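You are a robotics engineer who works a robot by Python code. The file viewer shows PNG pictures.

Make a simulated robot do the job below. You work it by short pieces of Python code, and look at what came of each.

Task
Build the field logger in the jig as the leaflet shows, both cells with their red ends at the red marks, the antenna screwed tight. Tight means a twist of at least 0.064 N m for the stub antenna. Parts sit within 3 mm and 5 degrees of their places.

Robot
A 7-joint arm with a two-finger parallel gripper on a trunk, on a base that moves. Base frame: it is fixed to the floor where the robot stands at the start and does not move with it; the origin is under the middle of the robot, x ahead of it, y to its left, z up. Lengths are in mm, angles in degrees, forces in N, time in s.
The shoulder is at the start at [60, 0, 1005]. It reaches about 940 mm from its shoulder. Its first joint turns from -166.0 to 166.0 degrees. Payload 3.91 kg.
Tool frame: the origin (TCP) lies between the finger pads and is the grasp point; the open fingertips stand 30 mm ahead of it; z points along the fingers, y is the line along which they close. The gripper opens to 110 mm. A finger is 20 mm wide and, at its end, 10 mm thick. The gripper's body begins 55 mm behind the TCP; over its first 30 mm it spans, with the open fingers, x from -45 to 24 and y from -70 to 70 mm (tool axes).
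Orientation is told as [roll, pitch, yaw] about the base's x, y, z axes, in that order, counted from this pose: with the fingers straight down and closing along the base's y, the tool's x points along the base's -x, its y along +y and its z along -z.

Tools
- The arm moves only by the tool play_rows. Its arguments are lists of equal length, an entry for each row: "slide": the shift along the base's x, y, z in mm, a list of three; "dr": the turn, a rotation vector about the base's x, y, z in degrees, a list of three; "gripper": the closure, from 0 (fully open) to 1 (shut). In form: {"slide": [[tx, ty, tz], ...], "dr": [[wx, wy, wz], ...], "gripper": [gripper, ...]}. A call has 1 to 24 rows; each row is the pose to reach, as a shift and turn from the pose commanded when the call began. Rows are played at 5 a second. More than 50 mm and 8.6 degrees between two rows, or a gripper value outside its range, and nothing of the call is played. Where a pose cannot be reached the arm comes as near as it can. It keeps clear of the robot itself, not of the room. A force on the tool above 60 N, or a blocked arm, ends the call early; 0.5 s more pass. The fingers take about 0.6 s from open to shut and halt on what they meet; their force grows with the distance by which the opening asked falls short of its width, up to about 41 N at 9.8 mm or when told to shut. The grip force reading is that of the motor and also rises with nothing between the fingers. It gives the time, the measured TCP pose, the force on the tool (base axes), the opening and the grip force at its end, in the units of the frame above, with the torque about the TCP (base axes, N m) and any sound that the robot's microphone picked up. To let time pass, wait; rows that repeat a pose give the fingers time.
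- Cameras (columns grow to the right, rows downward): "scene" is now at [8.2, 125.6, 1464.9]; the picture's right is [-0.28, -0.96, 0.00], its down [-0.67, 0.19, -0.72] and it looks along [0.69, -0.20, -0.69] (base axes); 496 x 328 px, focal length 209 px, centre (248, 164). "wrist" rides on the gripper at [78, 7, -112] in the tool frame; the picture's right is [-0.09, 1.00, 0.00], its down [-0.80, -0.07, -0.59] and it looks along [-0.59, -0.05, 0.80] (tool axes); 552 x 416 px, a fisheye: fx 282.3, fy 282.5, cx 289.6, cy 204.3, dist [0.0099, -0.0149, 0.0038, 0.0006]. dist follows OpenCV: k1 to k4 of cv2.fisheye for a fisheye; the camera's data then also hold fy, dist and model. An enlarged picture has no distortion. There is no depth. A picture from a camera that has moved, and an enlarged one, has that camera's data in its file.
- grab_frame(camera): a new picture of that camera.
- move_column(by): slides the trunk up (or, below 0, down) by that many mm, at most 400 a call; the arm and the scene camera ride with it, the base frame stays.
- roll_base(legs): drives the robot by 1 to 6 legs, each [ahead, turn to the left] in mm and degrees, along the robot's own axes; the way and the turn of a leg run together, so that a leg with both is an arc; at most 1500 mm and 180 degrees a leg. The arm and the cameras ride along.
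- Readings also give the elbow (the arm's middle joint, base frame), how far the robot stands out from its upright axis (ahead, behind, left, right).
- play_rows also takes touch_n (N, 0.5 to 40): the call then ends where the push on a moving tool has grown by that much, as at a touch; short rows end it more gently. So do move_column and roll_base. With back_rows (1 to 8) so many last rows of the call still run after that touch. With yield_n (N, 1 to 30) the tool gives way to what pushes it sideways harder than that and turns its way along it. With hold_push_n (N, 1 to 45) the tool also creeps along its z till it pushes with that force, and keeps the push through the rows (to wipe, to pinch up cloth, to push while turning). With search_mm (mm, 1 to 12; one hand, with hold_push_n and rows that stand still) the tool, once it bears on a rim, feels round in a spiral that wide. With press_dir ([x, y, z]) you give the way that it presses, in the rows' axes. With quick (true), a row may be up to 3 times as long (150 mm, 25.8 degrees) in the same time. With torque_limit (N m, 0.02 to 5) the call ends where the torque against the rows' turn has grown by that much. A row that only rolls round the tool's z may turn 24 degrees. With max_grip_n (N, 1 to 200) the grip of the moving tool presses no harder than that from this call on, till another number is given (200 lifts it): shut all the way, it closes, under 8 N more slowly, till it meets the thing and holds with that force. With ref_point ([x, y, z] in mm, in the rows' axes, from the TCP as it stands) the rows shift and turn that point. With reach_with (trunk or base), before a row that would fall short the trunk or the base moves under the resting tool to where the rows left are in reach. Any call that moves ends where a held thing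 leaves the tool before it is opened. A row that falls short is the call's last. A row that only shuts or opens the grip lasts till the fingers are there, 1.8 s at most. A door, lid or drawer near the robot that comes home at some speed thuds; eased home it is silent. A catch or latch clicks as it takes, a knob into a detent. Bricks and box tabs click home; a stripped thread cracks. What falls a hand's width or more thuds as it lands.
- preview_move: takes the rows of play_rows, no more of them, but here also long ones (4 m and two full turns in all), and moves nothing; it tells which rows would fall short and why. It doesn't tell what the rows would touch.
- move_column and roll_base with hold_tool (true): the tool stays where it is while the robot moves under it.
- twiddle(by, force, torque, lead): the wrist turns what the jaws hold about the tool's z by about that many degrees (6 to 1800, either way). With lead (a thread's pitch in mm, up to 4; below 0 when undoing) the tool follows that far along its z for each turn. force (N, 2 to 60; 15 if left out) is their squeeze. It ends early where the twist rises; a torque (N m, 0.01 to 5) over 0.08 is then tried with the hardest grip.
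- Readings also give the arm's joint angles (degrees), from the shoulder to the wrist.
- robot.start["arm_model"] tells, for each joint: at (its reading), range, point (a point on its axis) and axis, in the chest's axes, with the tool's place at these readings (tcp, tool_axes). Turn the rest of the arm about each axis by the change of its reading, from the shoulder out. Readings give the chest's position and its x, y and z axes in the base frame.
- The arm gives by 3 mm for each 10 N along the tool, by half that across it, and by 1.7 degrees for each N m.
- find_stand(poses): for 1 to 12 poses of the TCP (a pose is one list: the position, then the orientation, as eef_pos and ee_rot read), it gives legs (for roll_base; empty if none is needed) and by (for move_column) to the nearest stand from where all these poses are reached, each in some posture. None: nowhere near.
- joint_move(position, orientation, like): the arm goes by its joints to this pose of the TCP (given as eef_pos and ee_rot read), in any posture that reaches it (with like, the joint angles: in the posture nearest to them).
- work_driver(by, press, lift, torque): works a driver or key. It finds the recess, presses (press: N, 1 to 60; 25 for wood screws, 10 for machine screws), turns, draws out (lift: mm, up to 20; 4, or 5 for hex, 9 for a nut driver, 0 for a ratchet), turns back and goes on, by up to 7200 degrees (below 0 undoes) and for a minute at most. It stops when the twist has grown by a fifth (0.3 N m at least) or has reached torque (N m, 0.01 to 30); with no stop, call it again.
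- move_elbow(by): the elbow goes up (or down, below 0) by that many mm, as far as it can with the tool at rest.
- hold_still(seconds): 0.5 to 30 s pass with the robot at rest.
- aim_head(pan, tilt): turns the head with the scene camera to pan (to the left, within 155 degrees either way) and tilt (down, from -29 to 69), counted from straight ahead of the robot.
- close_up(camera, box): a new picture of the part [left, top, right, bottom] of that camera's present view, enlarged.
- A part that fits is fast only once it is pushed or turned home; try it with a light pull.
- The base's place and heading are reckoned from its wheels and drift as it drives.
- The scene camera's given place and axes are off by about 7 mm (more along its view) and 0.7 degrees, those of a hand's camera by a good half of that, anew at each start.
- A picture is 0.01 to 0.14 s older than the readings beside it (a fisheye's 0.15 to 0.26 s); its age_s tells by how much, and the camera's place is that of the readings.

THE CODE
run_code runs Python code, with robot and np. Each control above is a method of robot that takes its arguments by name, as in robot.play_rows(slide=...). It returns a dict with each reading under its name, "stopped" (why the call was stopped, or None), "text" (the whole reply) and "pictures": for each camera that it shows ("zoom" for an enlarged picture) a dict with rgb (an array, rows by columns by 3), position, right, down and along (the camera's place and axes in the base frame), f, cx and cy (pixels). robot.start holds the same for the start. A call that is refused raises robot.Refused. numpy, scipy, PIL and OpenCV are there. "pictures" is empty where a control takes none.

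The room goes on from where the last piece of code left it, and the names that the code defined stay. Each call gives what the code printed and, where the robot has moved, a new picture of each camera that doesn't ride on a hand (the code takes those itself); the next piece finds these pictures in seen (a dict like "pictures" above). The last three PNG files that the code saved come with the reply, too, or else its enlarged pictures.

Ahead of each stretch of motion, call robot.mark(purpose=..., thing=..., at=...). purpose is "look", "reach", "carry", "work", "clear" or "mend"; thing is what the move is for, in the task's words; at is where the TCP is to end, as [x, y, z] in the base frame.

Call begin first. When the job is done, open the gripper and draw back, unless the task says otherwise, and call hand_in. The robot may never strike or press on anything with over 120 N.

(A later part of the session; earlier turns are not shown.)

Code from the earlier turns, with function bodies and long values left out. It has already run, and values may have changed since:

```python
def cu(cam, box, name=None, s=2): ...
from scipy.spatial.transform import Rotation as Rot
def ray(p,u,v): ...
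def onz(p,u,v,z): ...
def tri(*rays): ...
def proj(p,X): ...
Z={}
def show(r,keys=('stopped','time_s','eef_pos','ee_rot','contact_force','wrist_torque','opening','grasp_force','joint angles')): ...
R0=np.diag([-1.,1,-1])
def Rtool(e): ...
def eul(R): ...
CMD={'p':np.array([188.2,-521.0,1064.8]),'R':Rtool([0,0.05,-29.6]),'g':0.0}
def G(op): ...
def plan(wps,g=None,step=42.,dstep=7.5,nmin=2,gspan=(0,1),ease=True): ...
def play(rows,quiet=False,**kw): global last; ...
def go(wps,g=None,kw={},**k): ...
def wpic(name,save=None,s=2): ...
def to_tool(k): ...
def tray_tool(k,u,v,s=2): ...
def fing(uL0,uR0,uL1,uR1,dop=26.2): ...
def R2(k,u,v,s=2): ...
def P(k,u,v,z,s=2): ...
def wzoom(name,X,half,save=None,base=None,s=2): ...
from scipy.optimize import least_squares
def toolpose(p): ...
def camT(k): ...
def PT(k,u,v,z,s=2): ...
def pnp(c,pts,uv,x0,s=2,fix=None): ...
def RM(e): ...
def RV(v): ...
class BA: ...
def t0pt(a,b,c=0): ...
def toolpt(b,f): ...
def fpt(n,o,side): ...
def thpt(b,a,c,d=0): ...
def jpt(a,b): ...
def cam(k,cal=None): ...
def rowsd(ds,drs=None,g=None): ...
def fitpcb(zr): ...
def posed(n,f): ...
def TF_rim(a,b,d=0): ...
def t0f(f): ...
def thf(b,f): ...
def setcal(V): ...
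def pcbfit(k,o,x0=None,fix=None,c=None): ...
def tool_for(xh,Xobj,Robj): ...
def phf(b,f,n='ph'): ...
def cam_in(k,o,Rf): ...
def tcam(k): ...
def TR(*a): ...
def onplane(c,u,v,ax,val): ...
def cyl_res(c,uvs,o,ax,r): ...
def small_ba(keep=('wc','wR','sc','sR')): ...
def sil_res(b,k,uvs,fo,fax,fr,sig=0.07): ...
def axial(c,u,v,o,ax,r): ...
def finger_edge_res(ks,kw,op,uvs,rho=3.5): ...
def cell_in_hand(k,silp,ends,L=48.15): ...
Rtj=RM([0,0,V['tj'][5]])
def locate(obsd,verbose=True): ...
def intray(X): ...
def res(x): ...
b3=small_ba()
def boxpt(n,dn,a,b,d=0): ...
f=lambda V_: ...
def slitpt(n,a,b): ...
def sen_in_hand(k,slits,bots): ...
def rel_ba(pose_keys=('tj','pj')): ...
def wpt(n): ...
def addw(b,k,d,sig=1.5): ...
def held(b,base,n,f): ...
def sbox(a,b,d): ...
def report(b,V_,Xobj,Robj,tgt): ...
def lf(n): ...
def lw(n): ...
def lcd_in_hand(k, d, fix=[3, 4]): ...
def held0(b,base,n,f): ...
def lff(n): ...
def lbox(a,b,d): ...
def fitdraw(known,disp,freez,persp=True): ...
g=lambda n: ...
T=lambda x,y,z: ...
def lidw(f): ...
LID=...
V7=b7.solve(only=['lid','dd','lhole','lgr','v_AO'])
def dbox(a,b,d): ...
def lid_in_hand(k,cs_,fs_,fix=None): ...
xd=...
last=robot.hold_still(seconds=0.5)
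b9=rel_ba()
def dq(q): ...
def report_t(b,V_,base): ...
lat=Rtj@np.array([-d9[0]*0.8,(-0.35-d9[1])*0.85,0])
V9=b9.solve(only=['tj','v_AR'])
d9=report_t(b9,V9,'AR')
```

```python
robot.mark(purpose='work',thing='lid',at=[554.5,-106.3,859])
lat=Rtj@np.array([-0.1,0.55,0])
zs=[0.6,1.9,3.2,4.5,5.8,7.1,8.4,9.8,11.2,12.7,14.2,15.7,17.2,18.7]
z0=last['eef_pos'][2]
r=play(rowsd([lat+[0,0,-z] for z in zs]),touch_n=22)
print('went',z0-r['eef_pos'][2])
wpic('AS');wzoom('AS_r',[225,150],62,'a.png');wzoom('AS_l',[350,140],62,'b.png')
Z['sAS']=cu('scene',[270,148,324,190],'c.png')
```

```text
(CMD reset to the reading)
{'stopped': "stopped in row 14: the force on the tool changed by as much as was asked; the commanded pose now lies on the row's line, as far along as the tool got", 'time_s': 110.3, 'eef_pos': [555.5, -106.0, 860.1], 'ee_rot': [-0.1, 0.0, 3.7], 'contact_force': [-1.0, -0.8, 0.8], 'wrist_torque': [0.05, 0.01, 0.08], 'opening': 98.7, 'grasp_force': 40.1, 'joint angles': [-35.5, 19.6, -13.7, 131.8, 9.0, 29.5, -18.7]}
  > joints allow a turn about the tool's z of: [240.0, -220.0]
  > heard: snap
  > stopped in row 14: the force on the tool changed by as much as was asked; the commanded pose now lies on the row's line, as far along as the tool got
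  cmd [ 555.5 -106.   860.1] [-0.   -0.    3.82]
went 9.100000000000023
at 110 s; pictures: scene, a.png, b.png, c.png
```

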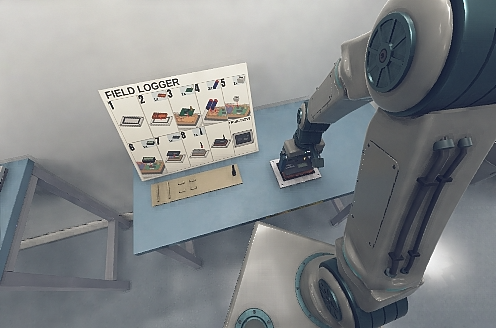

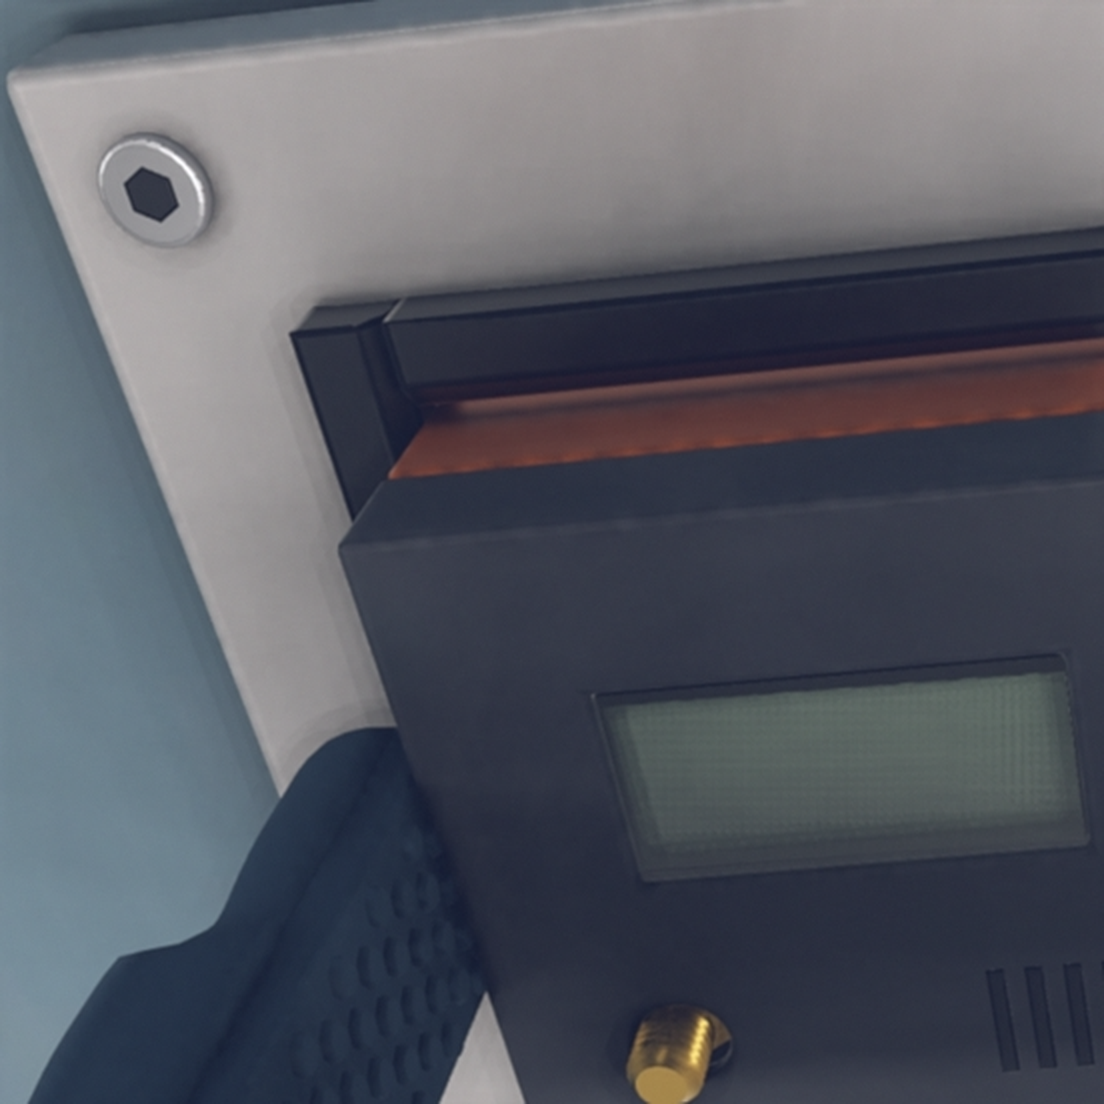

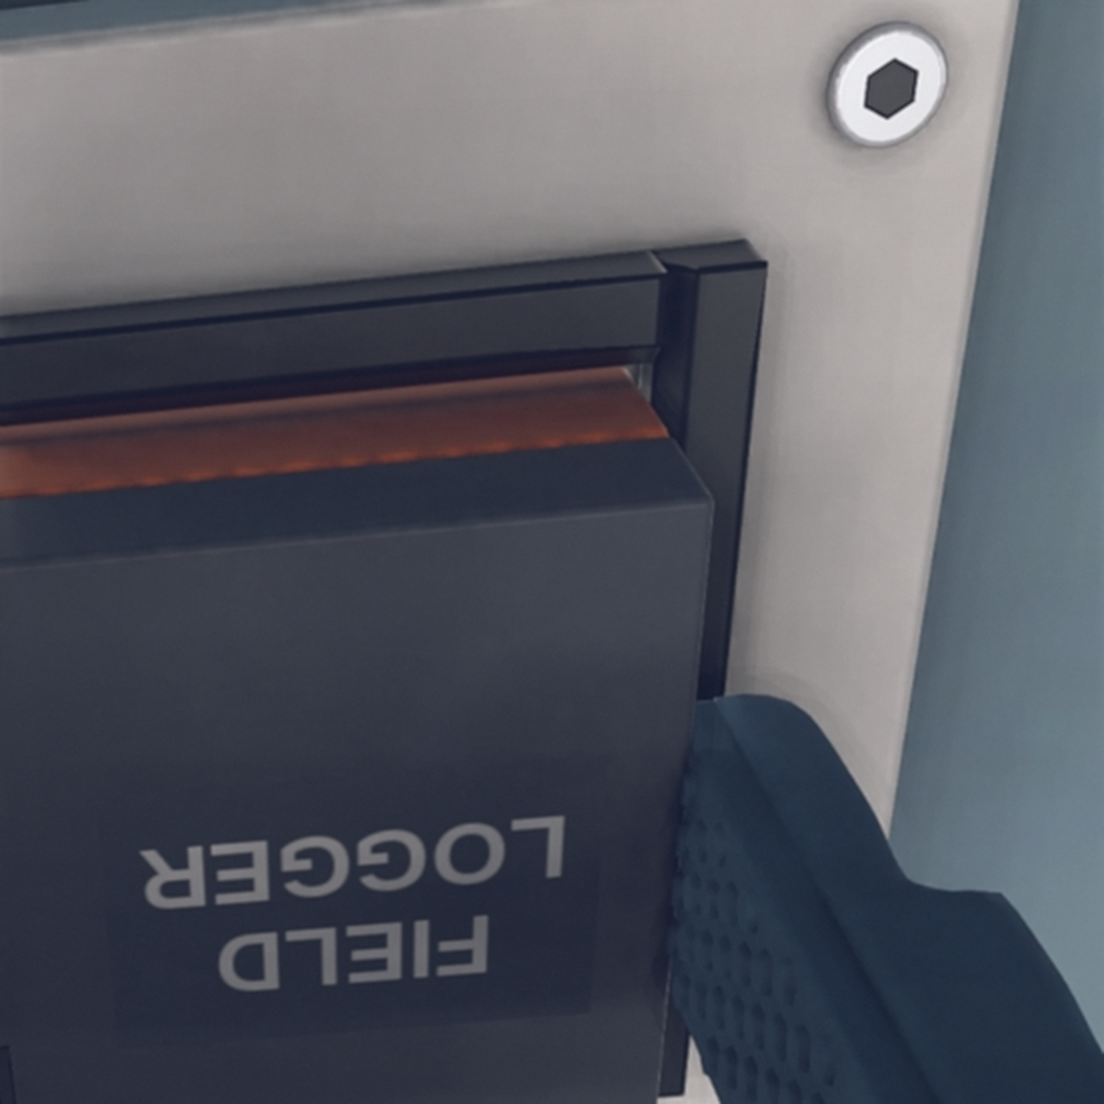

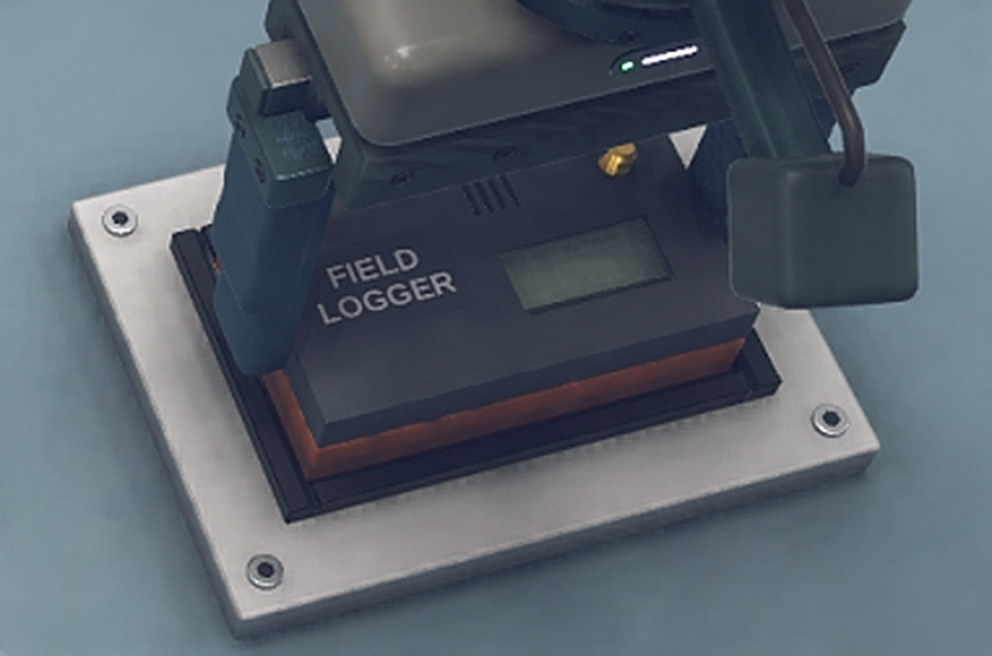

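```python
robot.mark(purpose='clear',thing='lid',at=[555,-106,890])
play(rowsd([[0,0,-1.2]]*3+[[0,0,6],[0,0,26]],g=[G(88),0,0,0,0]),quiet=True)
wpic('AT');wzoom('AT_all',[288,150],125,'a.png')
b3.add('AH_a',lambda V_:V_['atip'],(479,769),2)
b3.add('AH_a',lambda V_:np.r_[V_['k1'],V_['kz']],(716,752),2.5);b3.add('AH_a',lambda V_:np.r_[V_['k2'],V_['kz']],(443,91),2.5)
V3=b3.solve(only=['atip','kz'])
ax0=np.r_[V3['atip'][:2],0.]
def prof(k,uvs,bb=b3,V_=V3):
    c=bb.camera(V_,k);out=[]
    for u,v in uvs:
        X,e=tri(ray(c,u/2,v/2),(ax0,np.array([0,0,1.])));out.append((round(X[2]-V_['kz'][0],1),round(2*e[0],2)))
    return out
print(prof('AH_a',[(712,416),(689,441),(622,507),(617,542),(450,737),(826,495),(798,528),(748,589),(697,608),(534,778)]))
print(prof('AB_a',[(514,445),(483,535),(498,608),(464,790),(689,490),(678,590),(628,655),(587,812)]))
```

```text
cost 26.2 n 162
kz [806.7] +- [0.48]
atip [578.65 105.64 866.35] +- [0.28 0.28 0.4 ]
[(np.float64(0.7), 6.94), (np.float64(6.7), 6.74), (np.float64(22.0), 6.64), (np.float64(26.4), 4.76), (np.float64(58.6), 3.22), (np.float64(-1.3), 6.76), (np.float64(6.8), 6.74), (np.float64(20.3), 6.84), (np.float64(27.2), 4.4), (np.float64(57.3), 3.56)]
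[(np.float64(0.8), 6.88), (np.float64(21.4), 6.84), (np.float64(32.3), 4.4), (np.float64(59.2), 3.24), (np.float64(-0.7), 6.9), (np.float64(21.3), 7.08), (np.float64(33.9), 4.44), (np.float64(57.9), 3.68)]
at 112 s; pictures: scene, a.png
```

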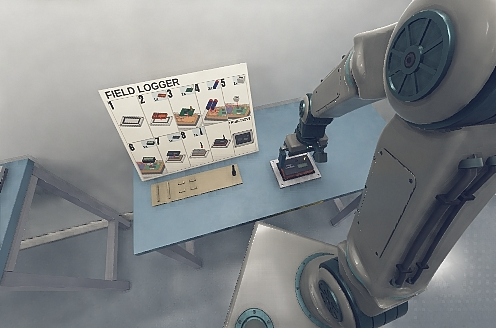

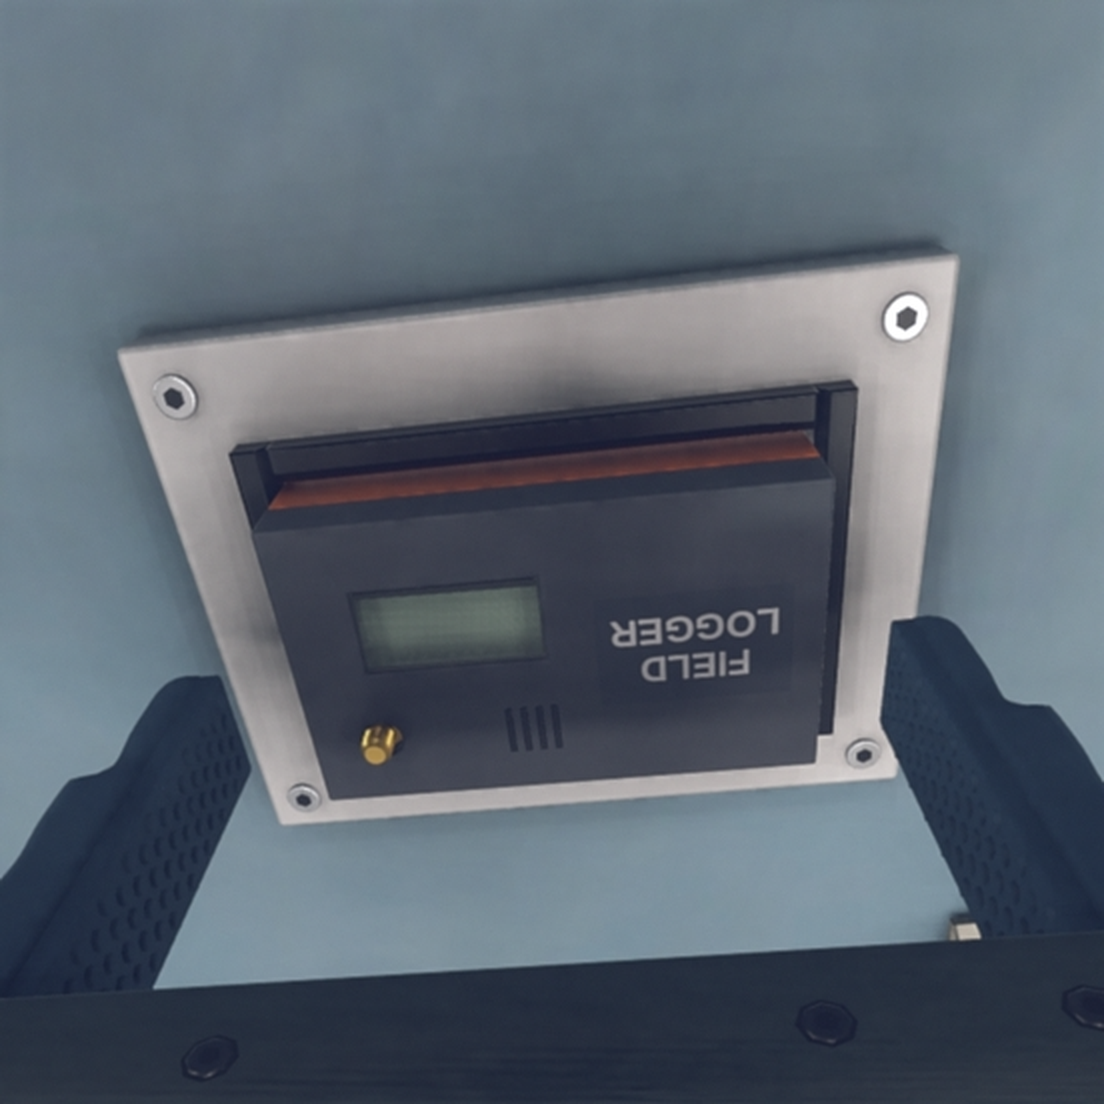

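```python
robot.mark(purpose='reach',thing='stub antenna',at=[578.7,105.6,844])
go([([562,-40,912],[0,0,4]),([577,85,915],None),([578.7,105.6,895],None),([578.7,105.6,844.5],None)],g=G(30),gspan=(0.05,0.6))
last=robot.hold_still(seconds=0.5);show(last)
wpic('AU','a.png');wzoom('AU_a',[290,190],70,'b.png')
Z['sAU']=cu('scene',[220,160,244,184],'c.png')
```

```text
{'stopped': None, 'time_s': 114.3, 'eef_pos': [575.6, 105.2, 842.5], 'ee_rot': [0.0, -0.1, 4.0], 'contact_force': [0.4, -0.3, 0.6], 'wrist_torque': [-0.01, 0.02, 0.0], 'opening': 30.2, 'grasp_force': 0.0, 'joint angles': [-59.6, 27.0, -7.0, 122.0, 6.1, 31.2, 14.5]}
  > joints allow a turn about the tool's z of: [210.0, -250.0]
  cmd [578.7 105.6 844.5] [-0. -0.  4.]
{'stopped': None, 'time_s': 114.8, 'eef_pos': [575.8, 105.2, 842.8], 'ee_rot': [0.0, -0.1, 4.0], 'contact_force': [-0.4, 1.1, -0.1], 'wrist_torque': [0.01, 0.0, 0.01], 'opening': 30.2, 'grasp_force': 0.1, 'joint angles': [-59.6, 27.0, -7.0, 122.0, 6.0, 31.2, 14.5]}
  > mean force: [0.05, -0.26, 0.1]
at 115 s; pictures: scene, a.png, b.png, c.png
```

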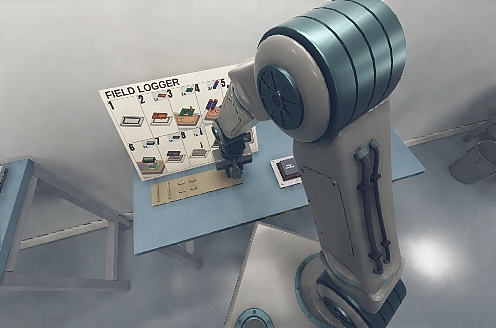

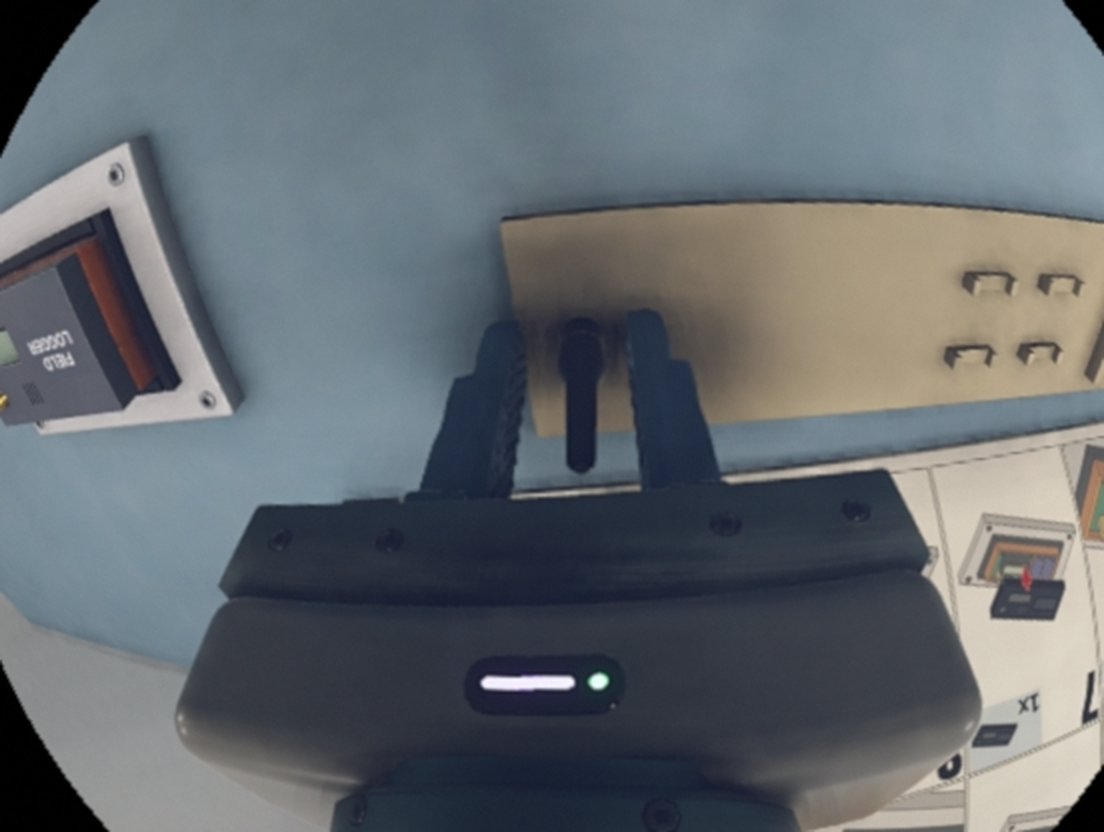

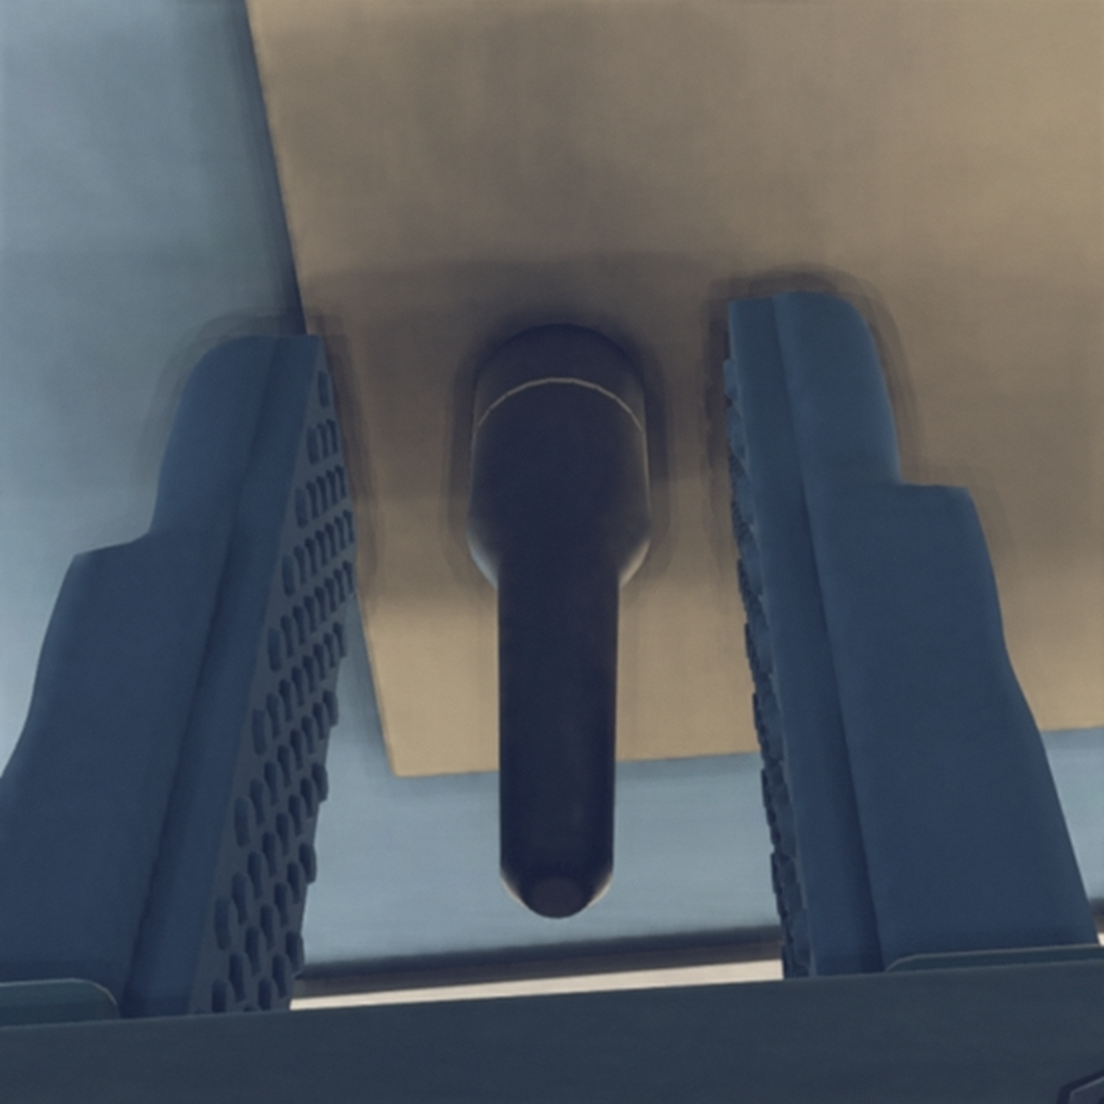

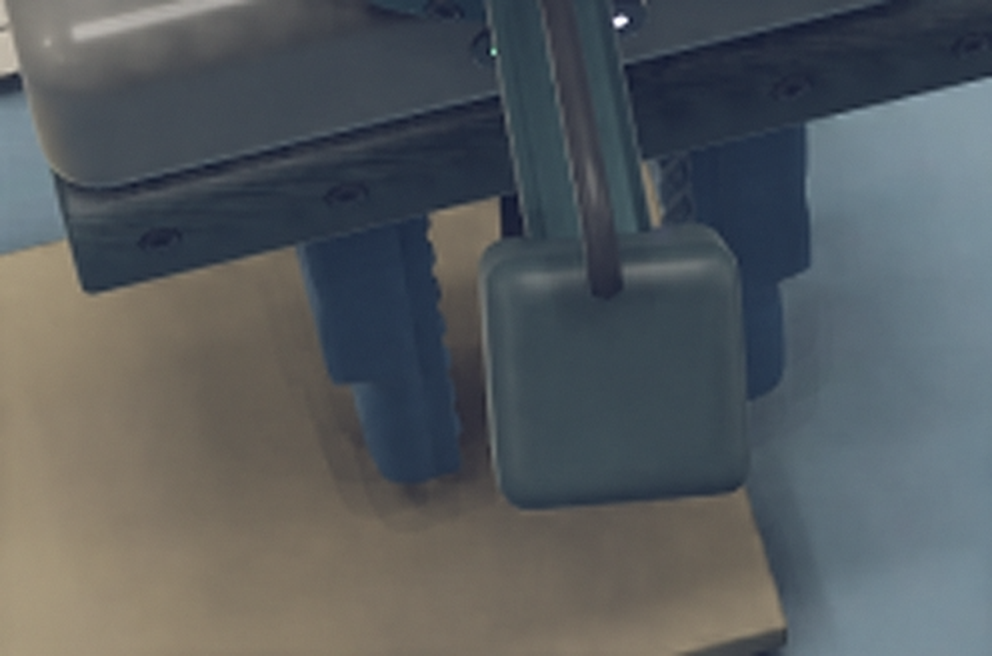

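```python
b3.add('AU_a',lambda V_:V_['atip'],(556,894),2.5)
b3.add('AU_a',lambda V_:np.r_[V_['k1'],V_['kz']],(395,776),2.5)
b3.P['v_AU'][2][:3]=[1,1,0.35]
b3.par('ring',[6.7,6.85,6.85])
def circ(bb,k,uvs,fc,fr,sig=0.1):
    bb.view(k)
    def f(V_):
        c=bb.camera(V_,k);C=fc(V_);return [(np.linalg.norm(onz(c,u/2,v/2,C[2])[:2]-C[:2])-fr(V_))/sig for u,v in uvs]
    bb.extra.append(f)
fring=lambda V_:np.r_[V_['atip'][:2],V_['kz'][0]+V_['ring'][0]];fbase=lambda V_:np.r_[V_['atip'][:2],V_['kz'][0]]
circ(b3,'AU_a',[(480,424),(510,392),(558,378),(605,391),(638,422)],fring,lambda V_:V_['ring'][1])
circ(b3,'AH_a',[(695,440),(720,438),(762,454),(790,484),(799,515)],fring,lambda V_:V_['ring'][1])
circ(b3,'AB_a',[(522,445),(550,428),(590,422),(635,437),(670,475)],fring,lambda V_:V_['ring'][1])
circ(b3,'AU_a',[(484,372),(512,337),(558,322),(605,336),(634,370)],fbase,lambda V_:V_['ring'][2],0.15)
circ(b3,'AH_a',[(722,409),(752,402),(790,415),(820,445),(831,478)],fbase,lambda V_:V_['ring'][2],0.15)
circ(b3,'AB_a',[(528,415),(560,392),(598,386),(645,401),(678,441)],fbase,lambda V_:V_['ring'][2],0.15)
V3=b3.solve(only=['atip','kz','ring','v_AU'])
t,R=b3.tool(V3,'AU');ab=R.T@(fbase(V3)-t);print('base in tool',ab,'tip',R.T@(V3['atip']-t),eul(R))
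```

```text
cost 33.3 n 166
kz [806.85] +- [0.45]
atip [578.62 105.7  866.46] +- [0.27 0.27 0.37]
v_AU [ 0.82 -0.89 -0.21 -0.   -0.01 -0.  ] +- [0.36 0.28 0.31 0.05 0.05 0.08]
ring [9.06 6.82 6.82] +- [0.22 0.08 0.07]
base in tool [-1.55  1.93 36.63] tip [ -1.69   1.95 -22.99] [ 0.01 -0.13  4.03]
at 115 s; pictures: none, as the robot has not moved
```

```python
d=R@np.array([-1.2,1.3,-0.6])
play(rowsd([d]*4,g=[G(22)]*4))
wpic('AV');wzoom('AV_a',[290,190],70,'b.png')
```

```text
{'stopped': None, 'time_s': 115.6, 'eef_pos': [577.4, 106.3, 842.5], 'ee_rot': [0.0, -0.1, 4.0], 'contact_force': [-0.8, -0.3, 0.0], 'wrist_torque': [-0.02, 0.02, 0.0], 'opening': 22.3, 'grasp_force': 0.1, 'joint angles': [-59.7, 27.1, -7.0, 121.5, 6.0, 31.6, 14.7]}
  > mean force: [-0.03, -0.14, 0.09]
  > joints allow a turn about the tool's z of: [210.0, -250.0]
  cmd [579.8  106.98 845.1 ] [-0. -0.  4.]
at 116 s; pictures: scene, b.png
```

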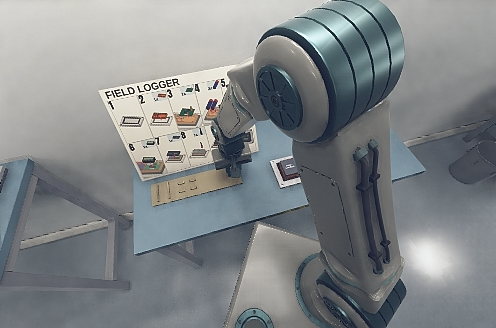

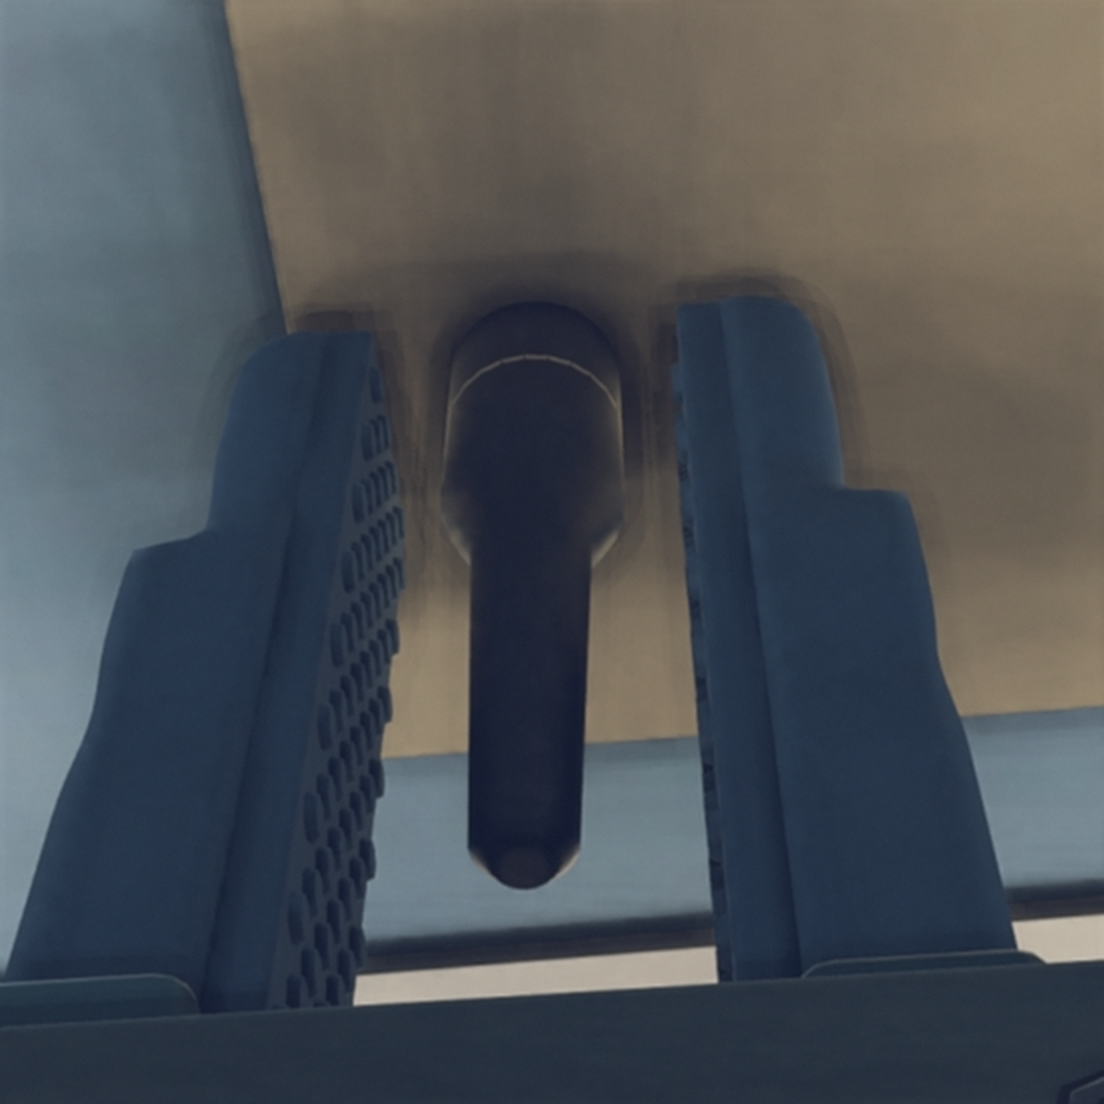

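```python
def ant_in_hand(k,tip,ring,base,tilt=False):
    c=camT(k);H=59.6;hr=9.06;r_=6.82
    def res(x):
        a=RV([x[3],x[4],0])@np.array([0,0,-1.]);B=x[:3]
        out=list((2*proj(c,B+a*H)-tip)/2.5)
        for uvs,h,s in((ring,hr,0.1),(base,0,0.15)):
            for u,v in uvs:
                o,d=ray(c,u/2,v/2);C=B+a*h;p=o+d*((C-o)@a)/(d@a);out.append((np.linalg.norm(p-C)-r_)/s)
        return out+[x[3]/(2 if tilt else 0.1),x[4]/(2 if tilt else 0.1)]
    o=least_squares(res,[0,0,36.6,0,0]);return o.x,np.round(o.fun,1)
print(ant_in_hand('AU_a',(556,894),[(480,424),(510,392),(558,378),(605,391),(638,422)],[(484,372),(512,337),(558,322),(605,336),(634,370)]))
print(ant_in_hand('AV_a',(523,865),[(453,402),(484,369),(533,355),(580,368),(613,400)],[(459,348),(487,315),(534,301),(581,315),(610,348)]))
```

```text
(array([-1.01,  1.89, 35.85,  0.01,  0.  ]), array([-0.1, -0.3, -0.1,  0. ,  0.8, -0.6,  0.4, -1.2, -0.1,  0.9, -0.3,
       -1.4,  0.1,  0. ]))
(array([ 0.73,  0.02, 36.66,  0.02, -0.  ]), array([-0.3, -0.2,  0.4, -0. ,  0.6, -0.2,  0.6, -0.7, -0.2,  0.2, -0.6,
       -1. ,  0.2, -0. ]))
at 116 s; pictures: none, as the robot has not moved
```

```python
play(rowsd([[0,0,0]]*3,g=[G(16),G(6),G(6)]))
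robot.mark(purpose='carry',thing='stub antenna',at=[572,-141.5,879])
p0=CMD['p'].copy()
go([(p0+[0,0,15],None),(p0+[0,-12,50],None),([577,-40,910],None),([574,-130,907],None),([574,-141.3,898],None)])
last=robot.hold_still(seconds=0.5);show(last)
wpic('AW');wzoom('AW_all',[320,140],115,'a.png');wzoom('AW_a',[290,190],70,'b.png')
Z['sAW']=cu('scene',[280,146,320,180],'c.png')
```

```text
{'stopped': None, 'time_s': 116.8, 'eef_pos': [578.5, 106.7, 844.2], 'ee_rot': [0.0, -0.1, 4.0], 'contact_force': [0.5, -0.1, 0.1], 'wrist_torque': [-0.02, 0.01, 0.0], 'opening': 13.1, 'grasp_force': 27.4, 'joint angles': [-59.8, 27.0, -7.0, 121.5, 6.0, 31.7, 14.8]}
  > mean force: [0.37, 0.17, -0.15]
  > joints allow a turn about the tool's z of: [210.0, -250.0]
  cmd [579.8  106.98 845.1 ] [-0. -0.  4.]
{'stopped': None, 'time_s': 119.3, 'eef_pos': [573.2, -141.5, 897.7], 'ee_rot': [0.0, -0.1, 4.0], 'contact_force': [-0.4, 0.2, -0.2], 'wrist_torque': [0.03, 0.04, 0.02], 'opening': 13.1, 'grasp_force': 27.4, 'joint angles': [-30.4, 17.1, -13.5, 126.1, 6.6, 37.3, -21.5]}
  > joints allow a turn about the tool's z of: [250.0, -220.0]
  cmd [ 574.  -141.3  898. ] [-0. -0.  4.]
{'stopped': None, 'time_s': 119.8, 'eef_pos': [573.1, -142.5, 897.5], 'ee_rot': [0.0, -0.1, 4.0], 'contact_force': [-0.1, -0.3, 0.2], 'wrist_torque': [0.0, -0.01, -0.02], 'opening': 13.1, 'grasp_force': 27.3, 'joint angles': [-30.4, 17.1, -13.6, 126.3, 6.5, 37.2, -21.5]}
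  > mean force: [0.24, 0.08, -0.03]
at 120 s; pictures: scene, a.png, b.png, c.png
```

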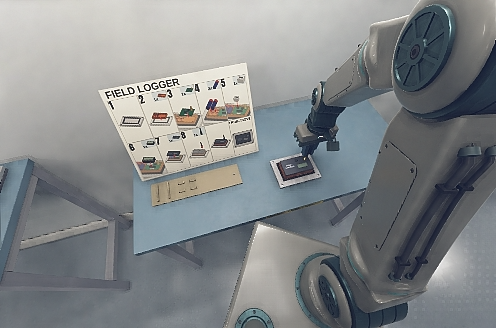

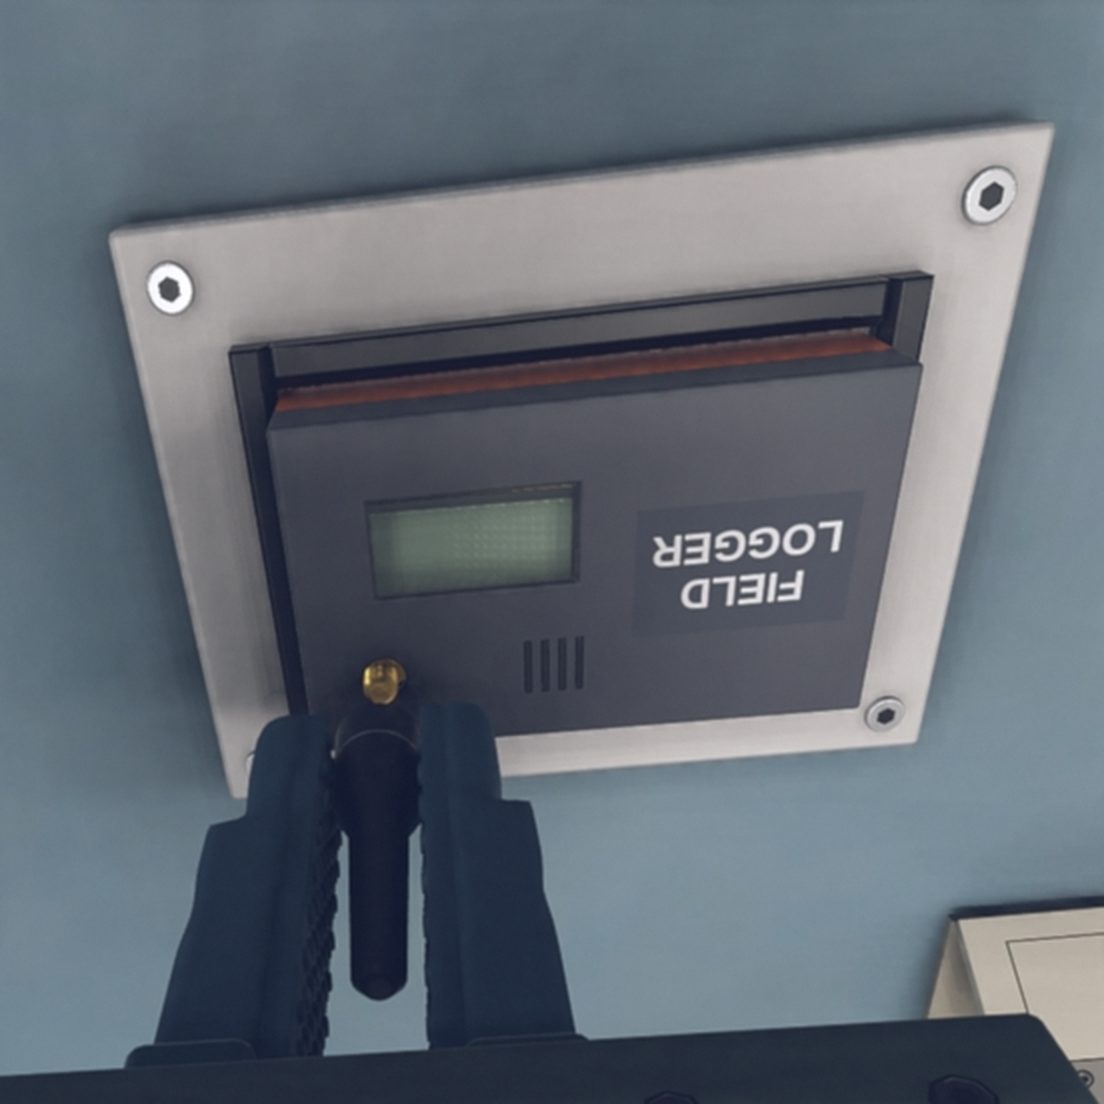

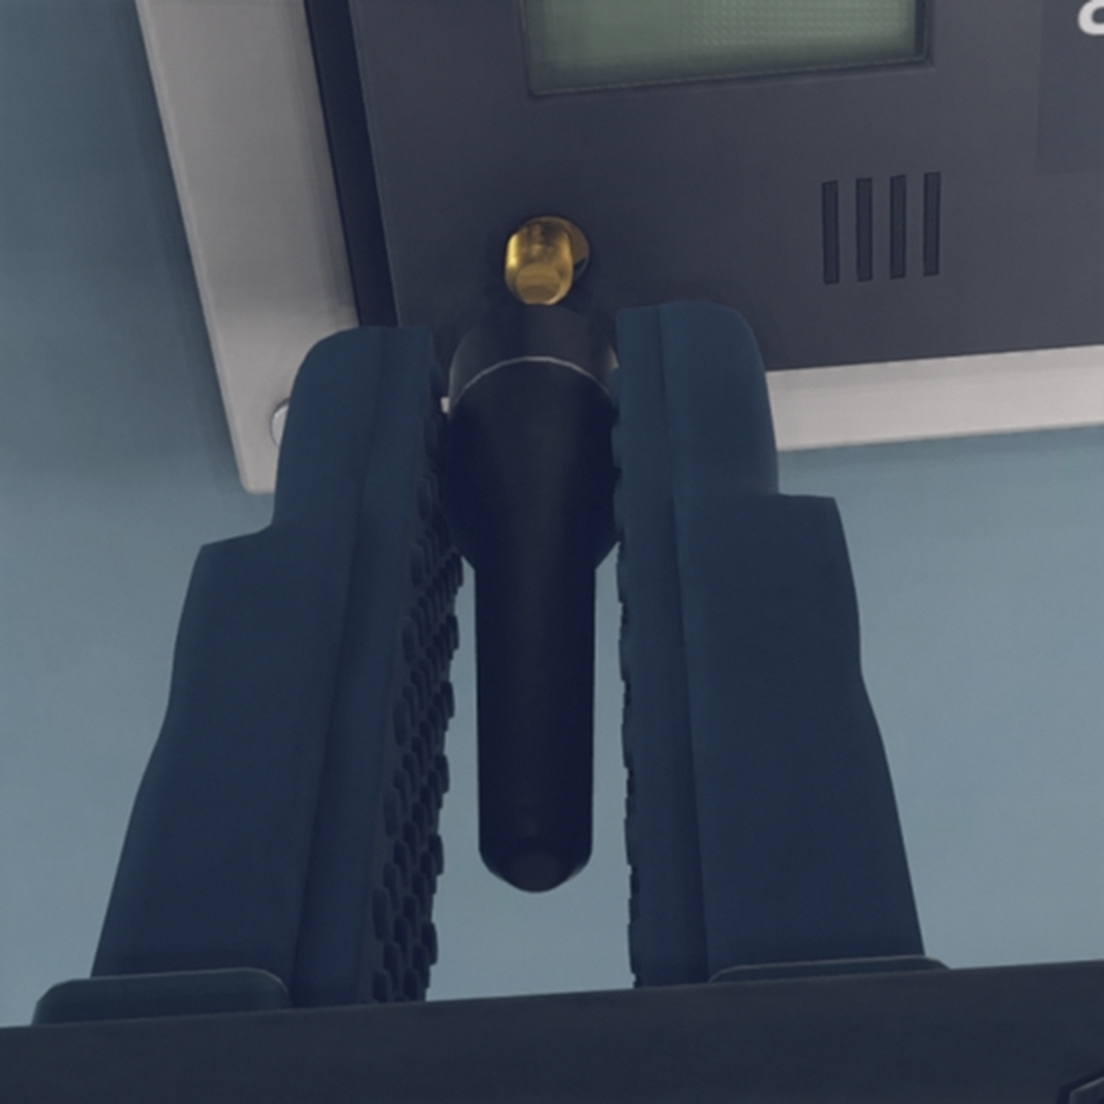

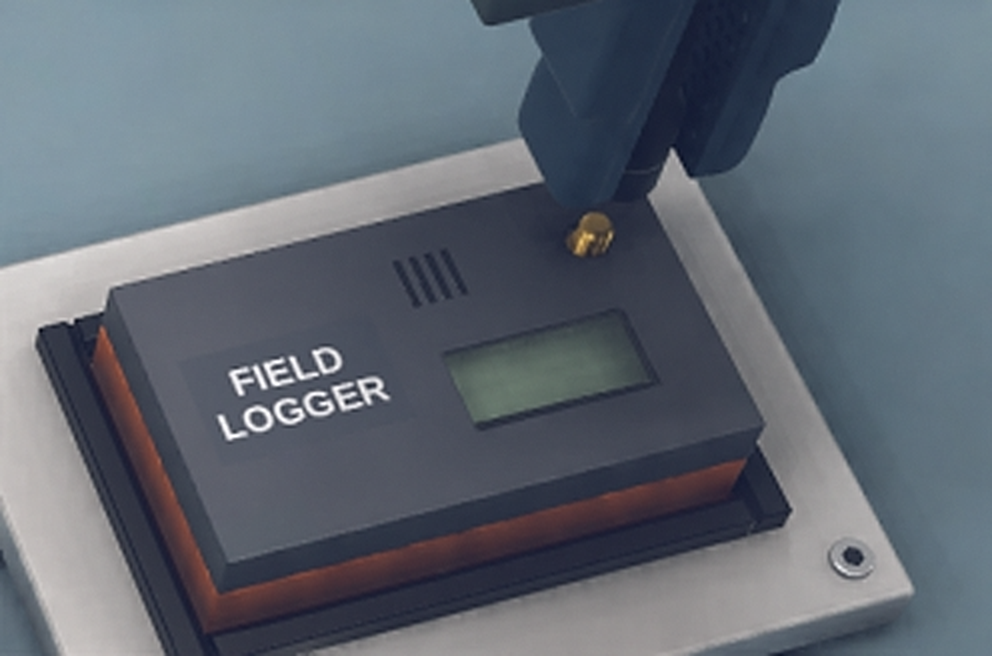

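```python
xa,e=ant_in_hand('AW_a',(535,869),[(455,405),(485,372),(533,357),(580,369),(613,400)],[(461,350),(488,318),(535,304),(582,317),(610,349)],tilt=True);print(xa,e)
b10=rel_ba()
b10.par('lj',[554.7,-106.5,837.95,0,0,4.2],[1,1,0.3,.1,.1,.6]);b10.par('stud',[572,-141.5,844.05],[2,2,0.35])
def lj(q): return posed('lj',lambda V_:(dbox(*q) if isinstance(q,tuple) else np.array(LID[q](V7),float))*V_['scale'][0])
fs=lambda V_:V_['stud']
addw(b10,'AW_all',{'scr_nr':(169,289),'scr_nl':(991,196),'scr_fl':(886,715)})
for q,uv in {(-1,-1,0):(267,429),(-1,1,0):(922,365),(1,1,0):(858,708)}.items(): b10.add('AW_all',lj(q),uv,1.5,str(q))
for q,uv in {'g_nr':(822,182),'g_nl':(941,172),'g_fl':(939,275),'g_fr':(824,284)}.items(): b10.add('AW_a',lj(q),uv,2,str(q))
b10.add('AW_a',fs,(538,282),2.5,'stud')
addw(b10,'sAW',{'scr_nr':(852,555)})
for q,uv in {(-1,-1,0):(764,425),(-1,1,0):(224,564),(1,1,0):(110,290)}.items(): b10.add('sAW',lj(q),uv,2,str(q))
b10.add('sAW',fs,(595,221),2,'stud')
addw(b10,'AT_all',{'scr_nr':(173,398),'scr_nl':(906,317),'scr_fl':(864,754),'scr_fr':(304,799)});b10.P['v_AT'][2][:3]=[1,1,3]
for q,uv in {(-1,-1,0):(252,532),(-1,1,0):(835,477),(1,1,0):(816,763),(1,-1,0):(329,800)}.items(): b10.add('AT_all',lj(q),uv,1.5,str(q))
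b10.add('AT_all',fs,(375,753),1.5,'stud')
V10=b10.solve(only=['lj','stud','v_AW','v_AT'])
t,R=b10.tool(V10,'AW');Bw=t+R@xa[:3];print('antenna bottom',Bw,'to stud',V10['stud']-Bw,'axis',R@RV([xa[3],xa[4],0])@[0,0,-1],eul(R))
```

```text
[ 1.08  0.11 35.42  0.75 -0.41] [-0.1 -0.4  0.   0.1  1.1 -0.1 -0.1 -1.3 -0.4  0.1 -0.1 -1.1  0.4 -0.2]
cost 8.1 n 50
lj [ 555.21 -106.5   838.23   -0.03   -0.02    4.02] +- [0.22 0.21 0.24 0.1  0.1  0.11]
stud [ 572.57 -141.77  843.96] +- [0.33 0.27 0.33]
v_AW [-0.07 -0.26 -0.19 -0.   -0.   -0.01] +- [0.28 0.26 0.27 0.05 0.05 0.06]
v_AT [-0.71 -0.11 -0.1   0.   -0.    0.01] +- [0.31 0.26 0.39 0.05 0.05 0.06]
antenna bottom [ 572.3  -141.77  862.22] to stud [  0.27   0.   -18.26] axis [-0.01  0.01  1.  ] [-0.03 -0.04  4.03]
at 120 s; pictures: none, as the robot has not moved
```

```python
zs=[3,7,11,14,16,17.3,18.5,19.7,20.9,22.1,23.3,24.5]
z0=last['eef_pos'][2]
r=play(rowsd([[0.05,0,-z] for z in zs]),touch_n=4)
print('went',z0-r['eef_pos'][2])
wpic('AX');wzoom('AX_all',[320,140],115,'a.png');wzoom('AX_a',[290,190],70,'b.png')
Z['sAX']=cu('scene',[294,150,318,170],'c.png')
```

```text
(CMD reset to the reading)
{'stopped': "stopped in row 9: the force on the tool changed by as much as was asked; the commanded pose now lies on the row's line, as far along as the tool got", 'time_s': 122.0, 'eef_pos': [572.7, -142.1, 880.7], 'ee_rot': [0.4, -0.1, 4.1], 'contact_force': [0.4, 0.3, 0.8], 'wrist_torque': [0.03, -0.02, -0.01], 'opening': 13.1, 'grasp_force': 27.3, 'joint angles': [-29.3, 19.1, -12.7, 126.9, 7.9, 34.6, -22.9]}
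  > joints allow a turn about the tool's z of: [250.0, -220.0]
  > stopped in row 9: the force on the tool changed by as much as was asked; the commanded pose now lies on the row's line, as far along as the tool got
  cmd [ 572.7 -142.1  880.7] [-0. -0.  4.]
went 16.799999999999955
at 122 s; pictures: scene, a.png, b.png, c.png
```

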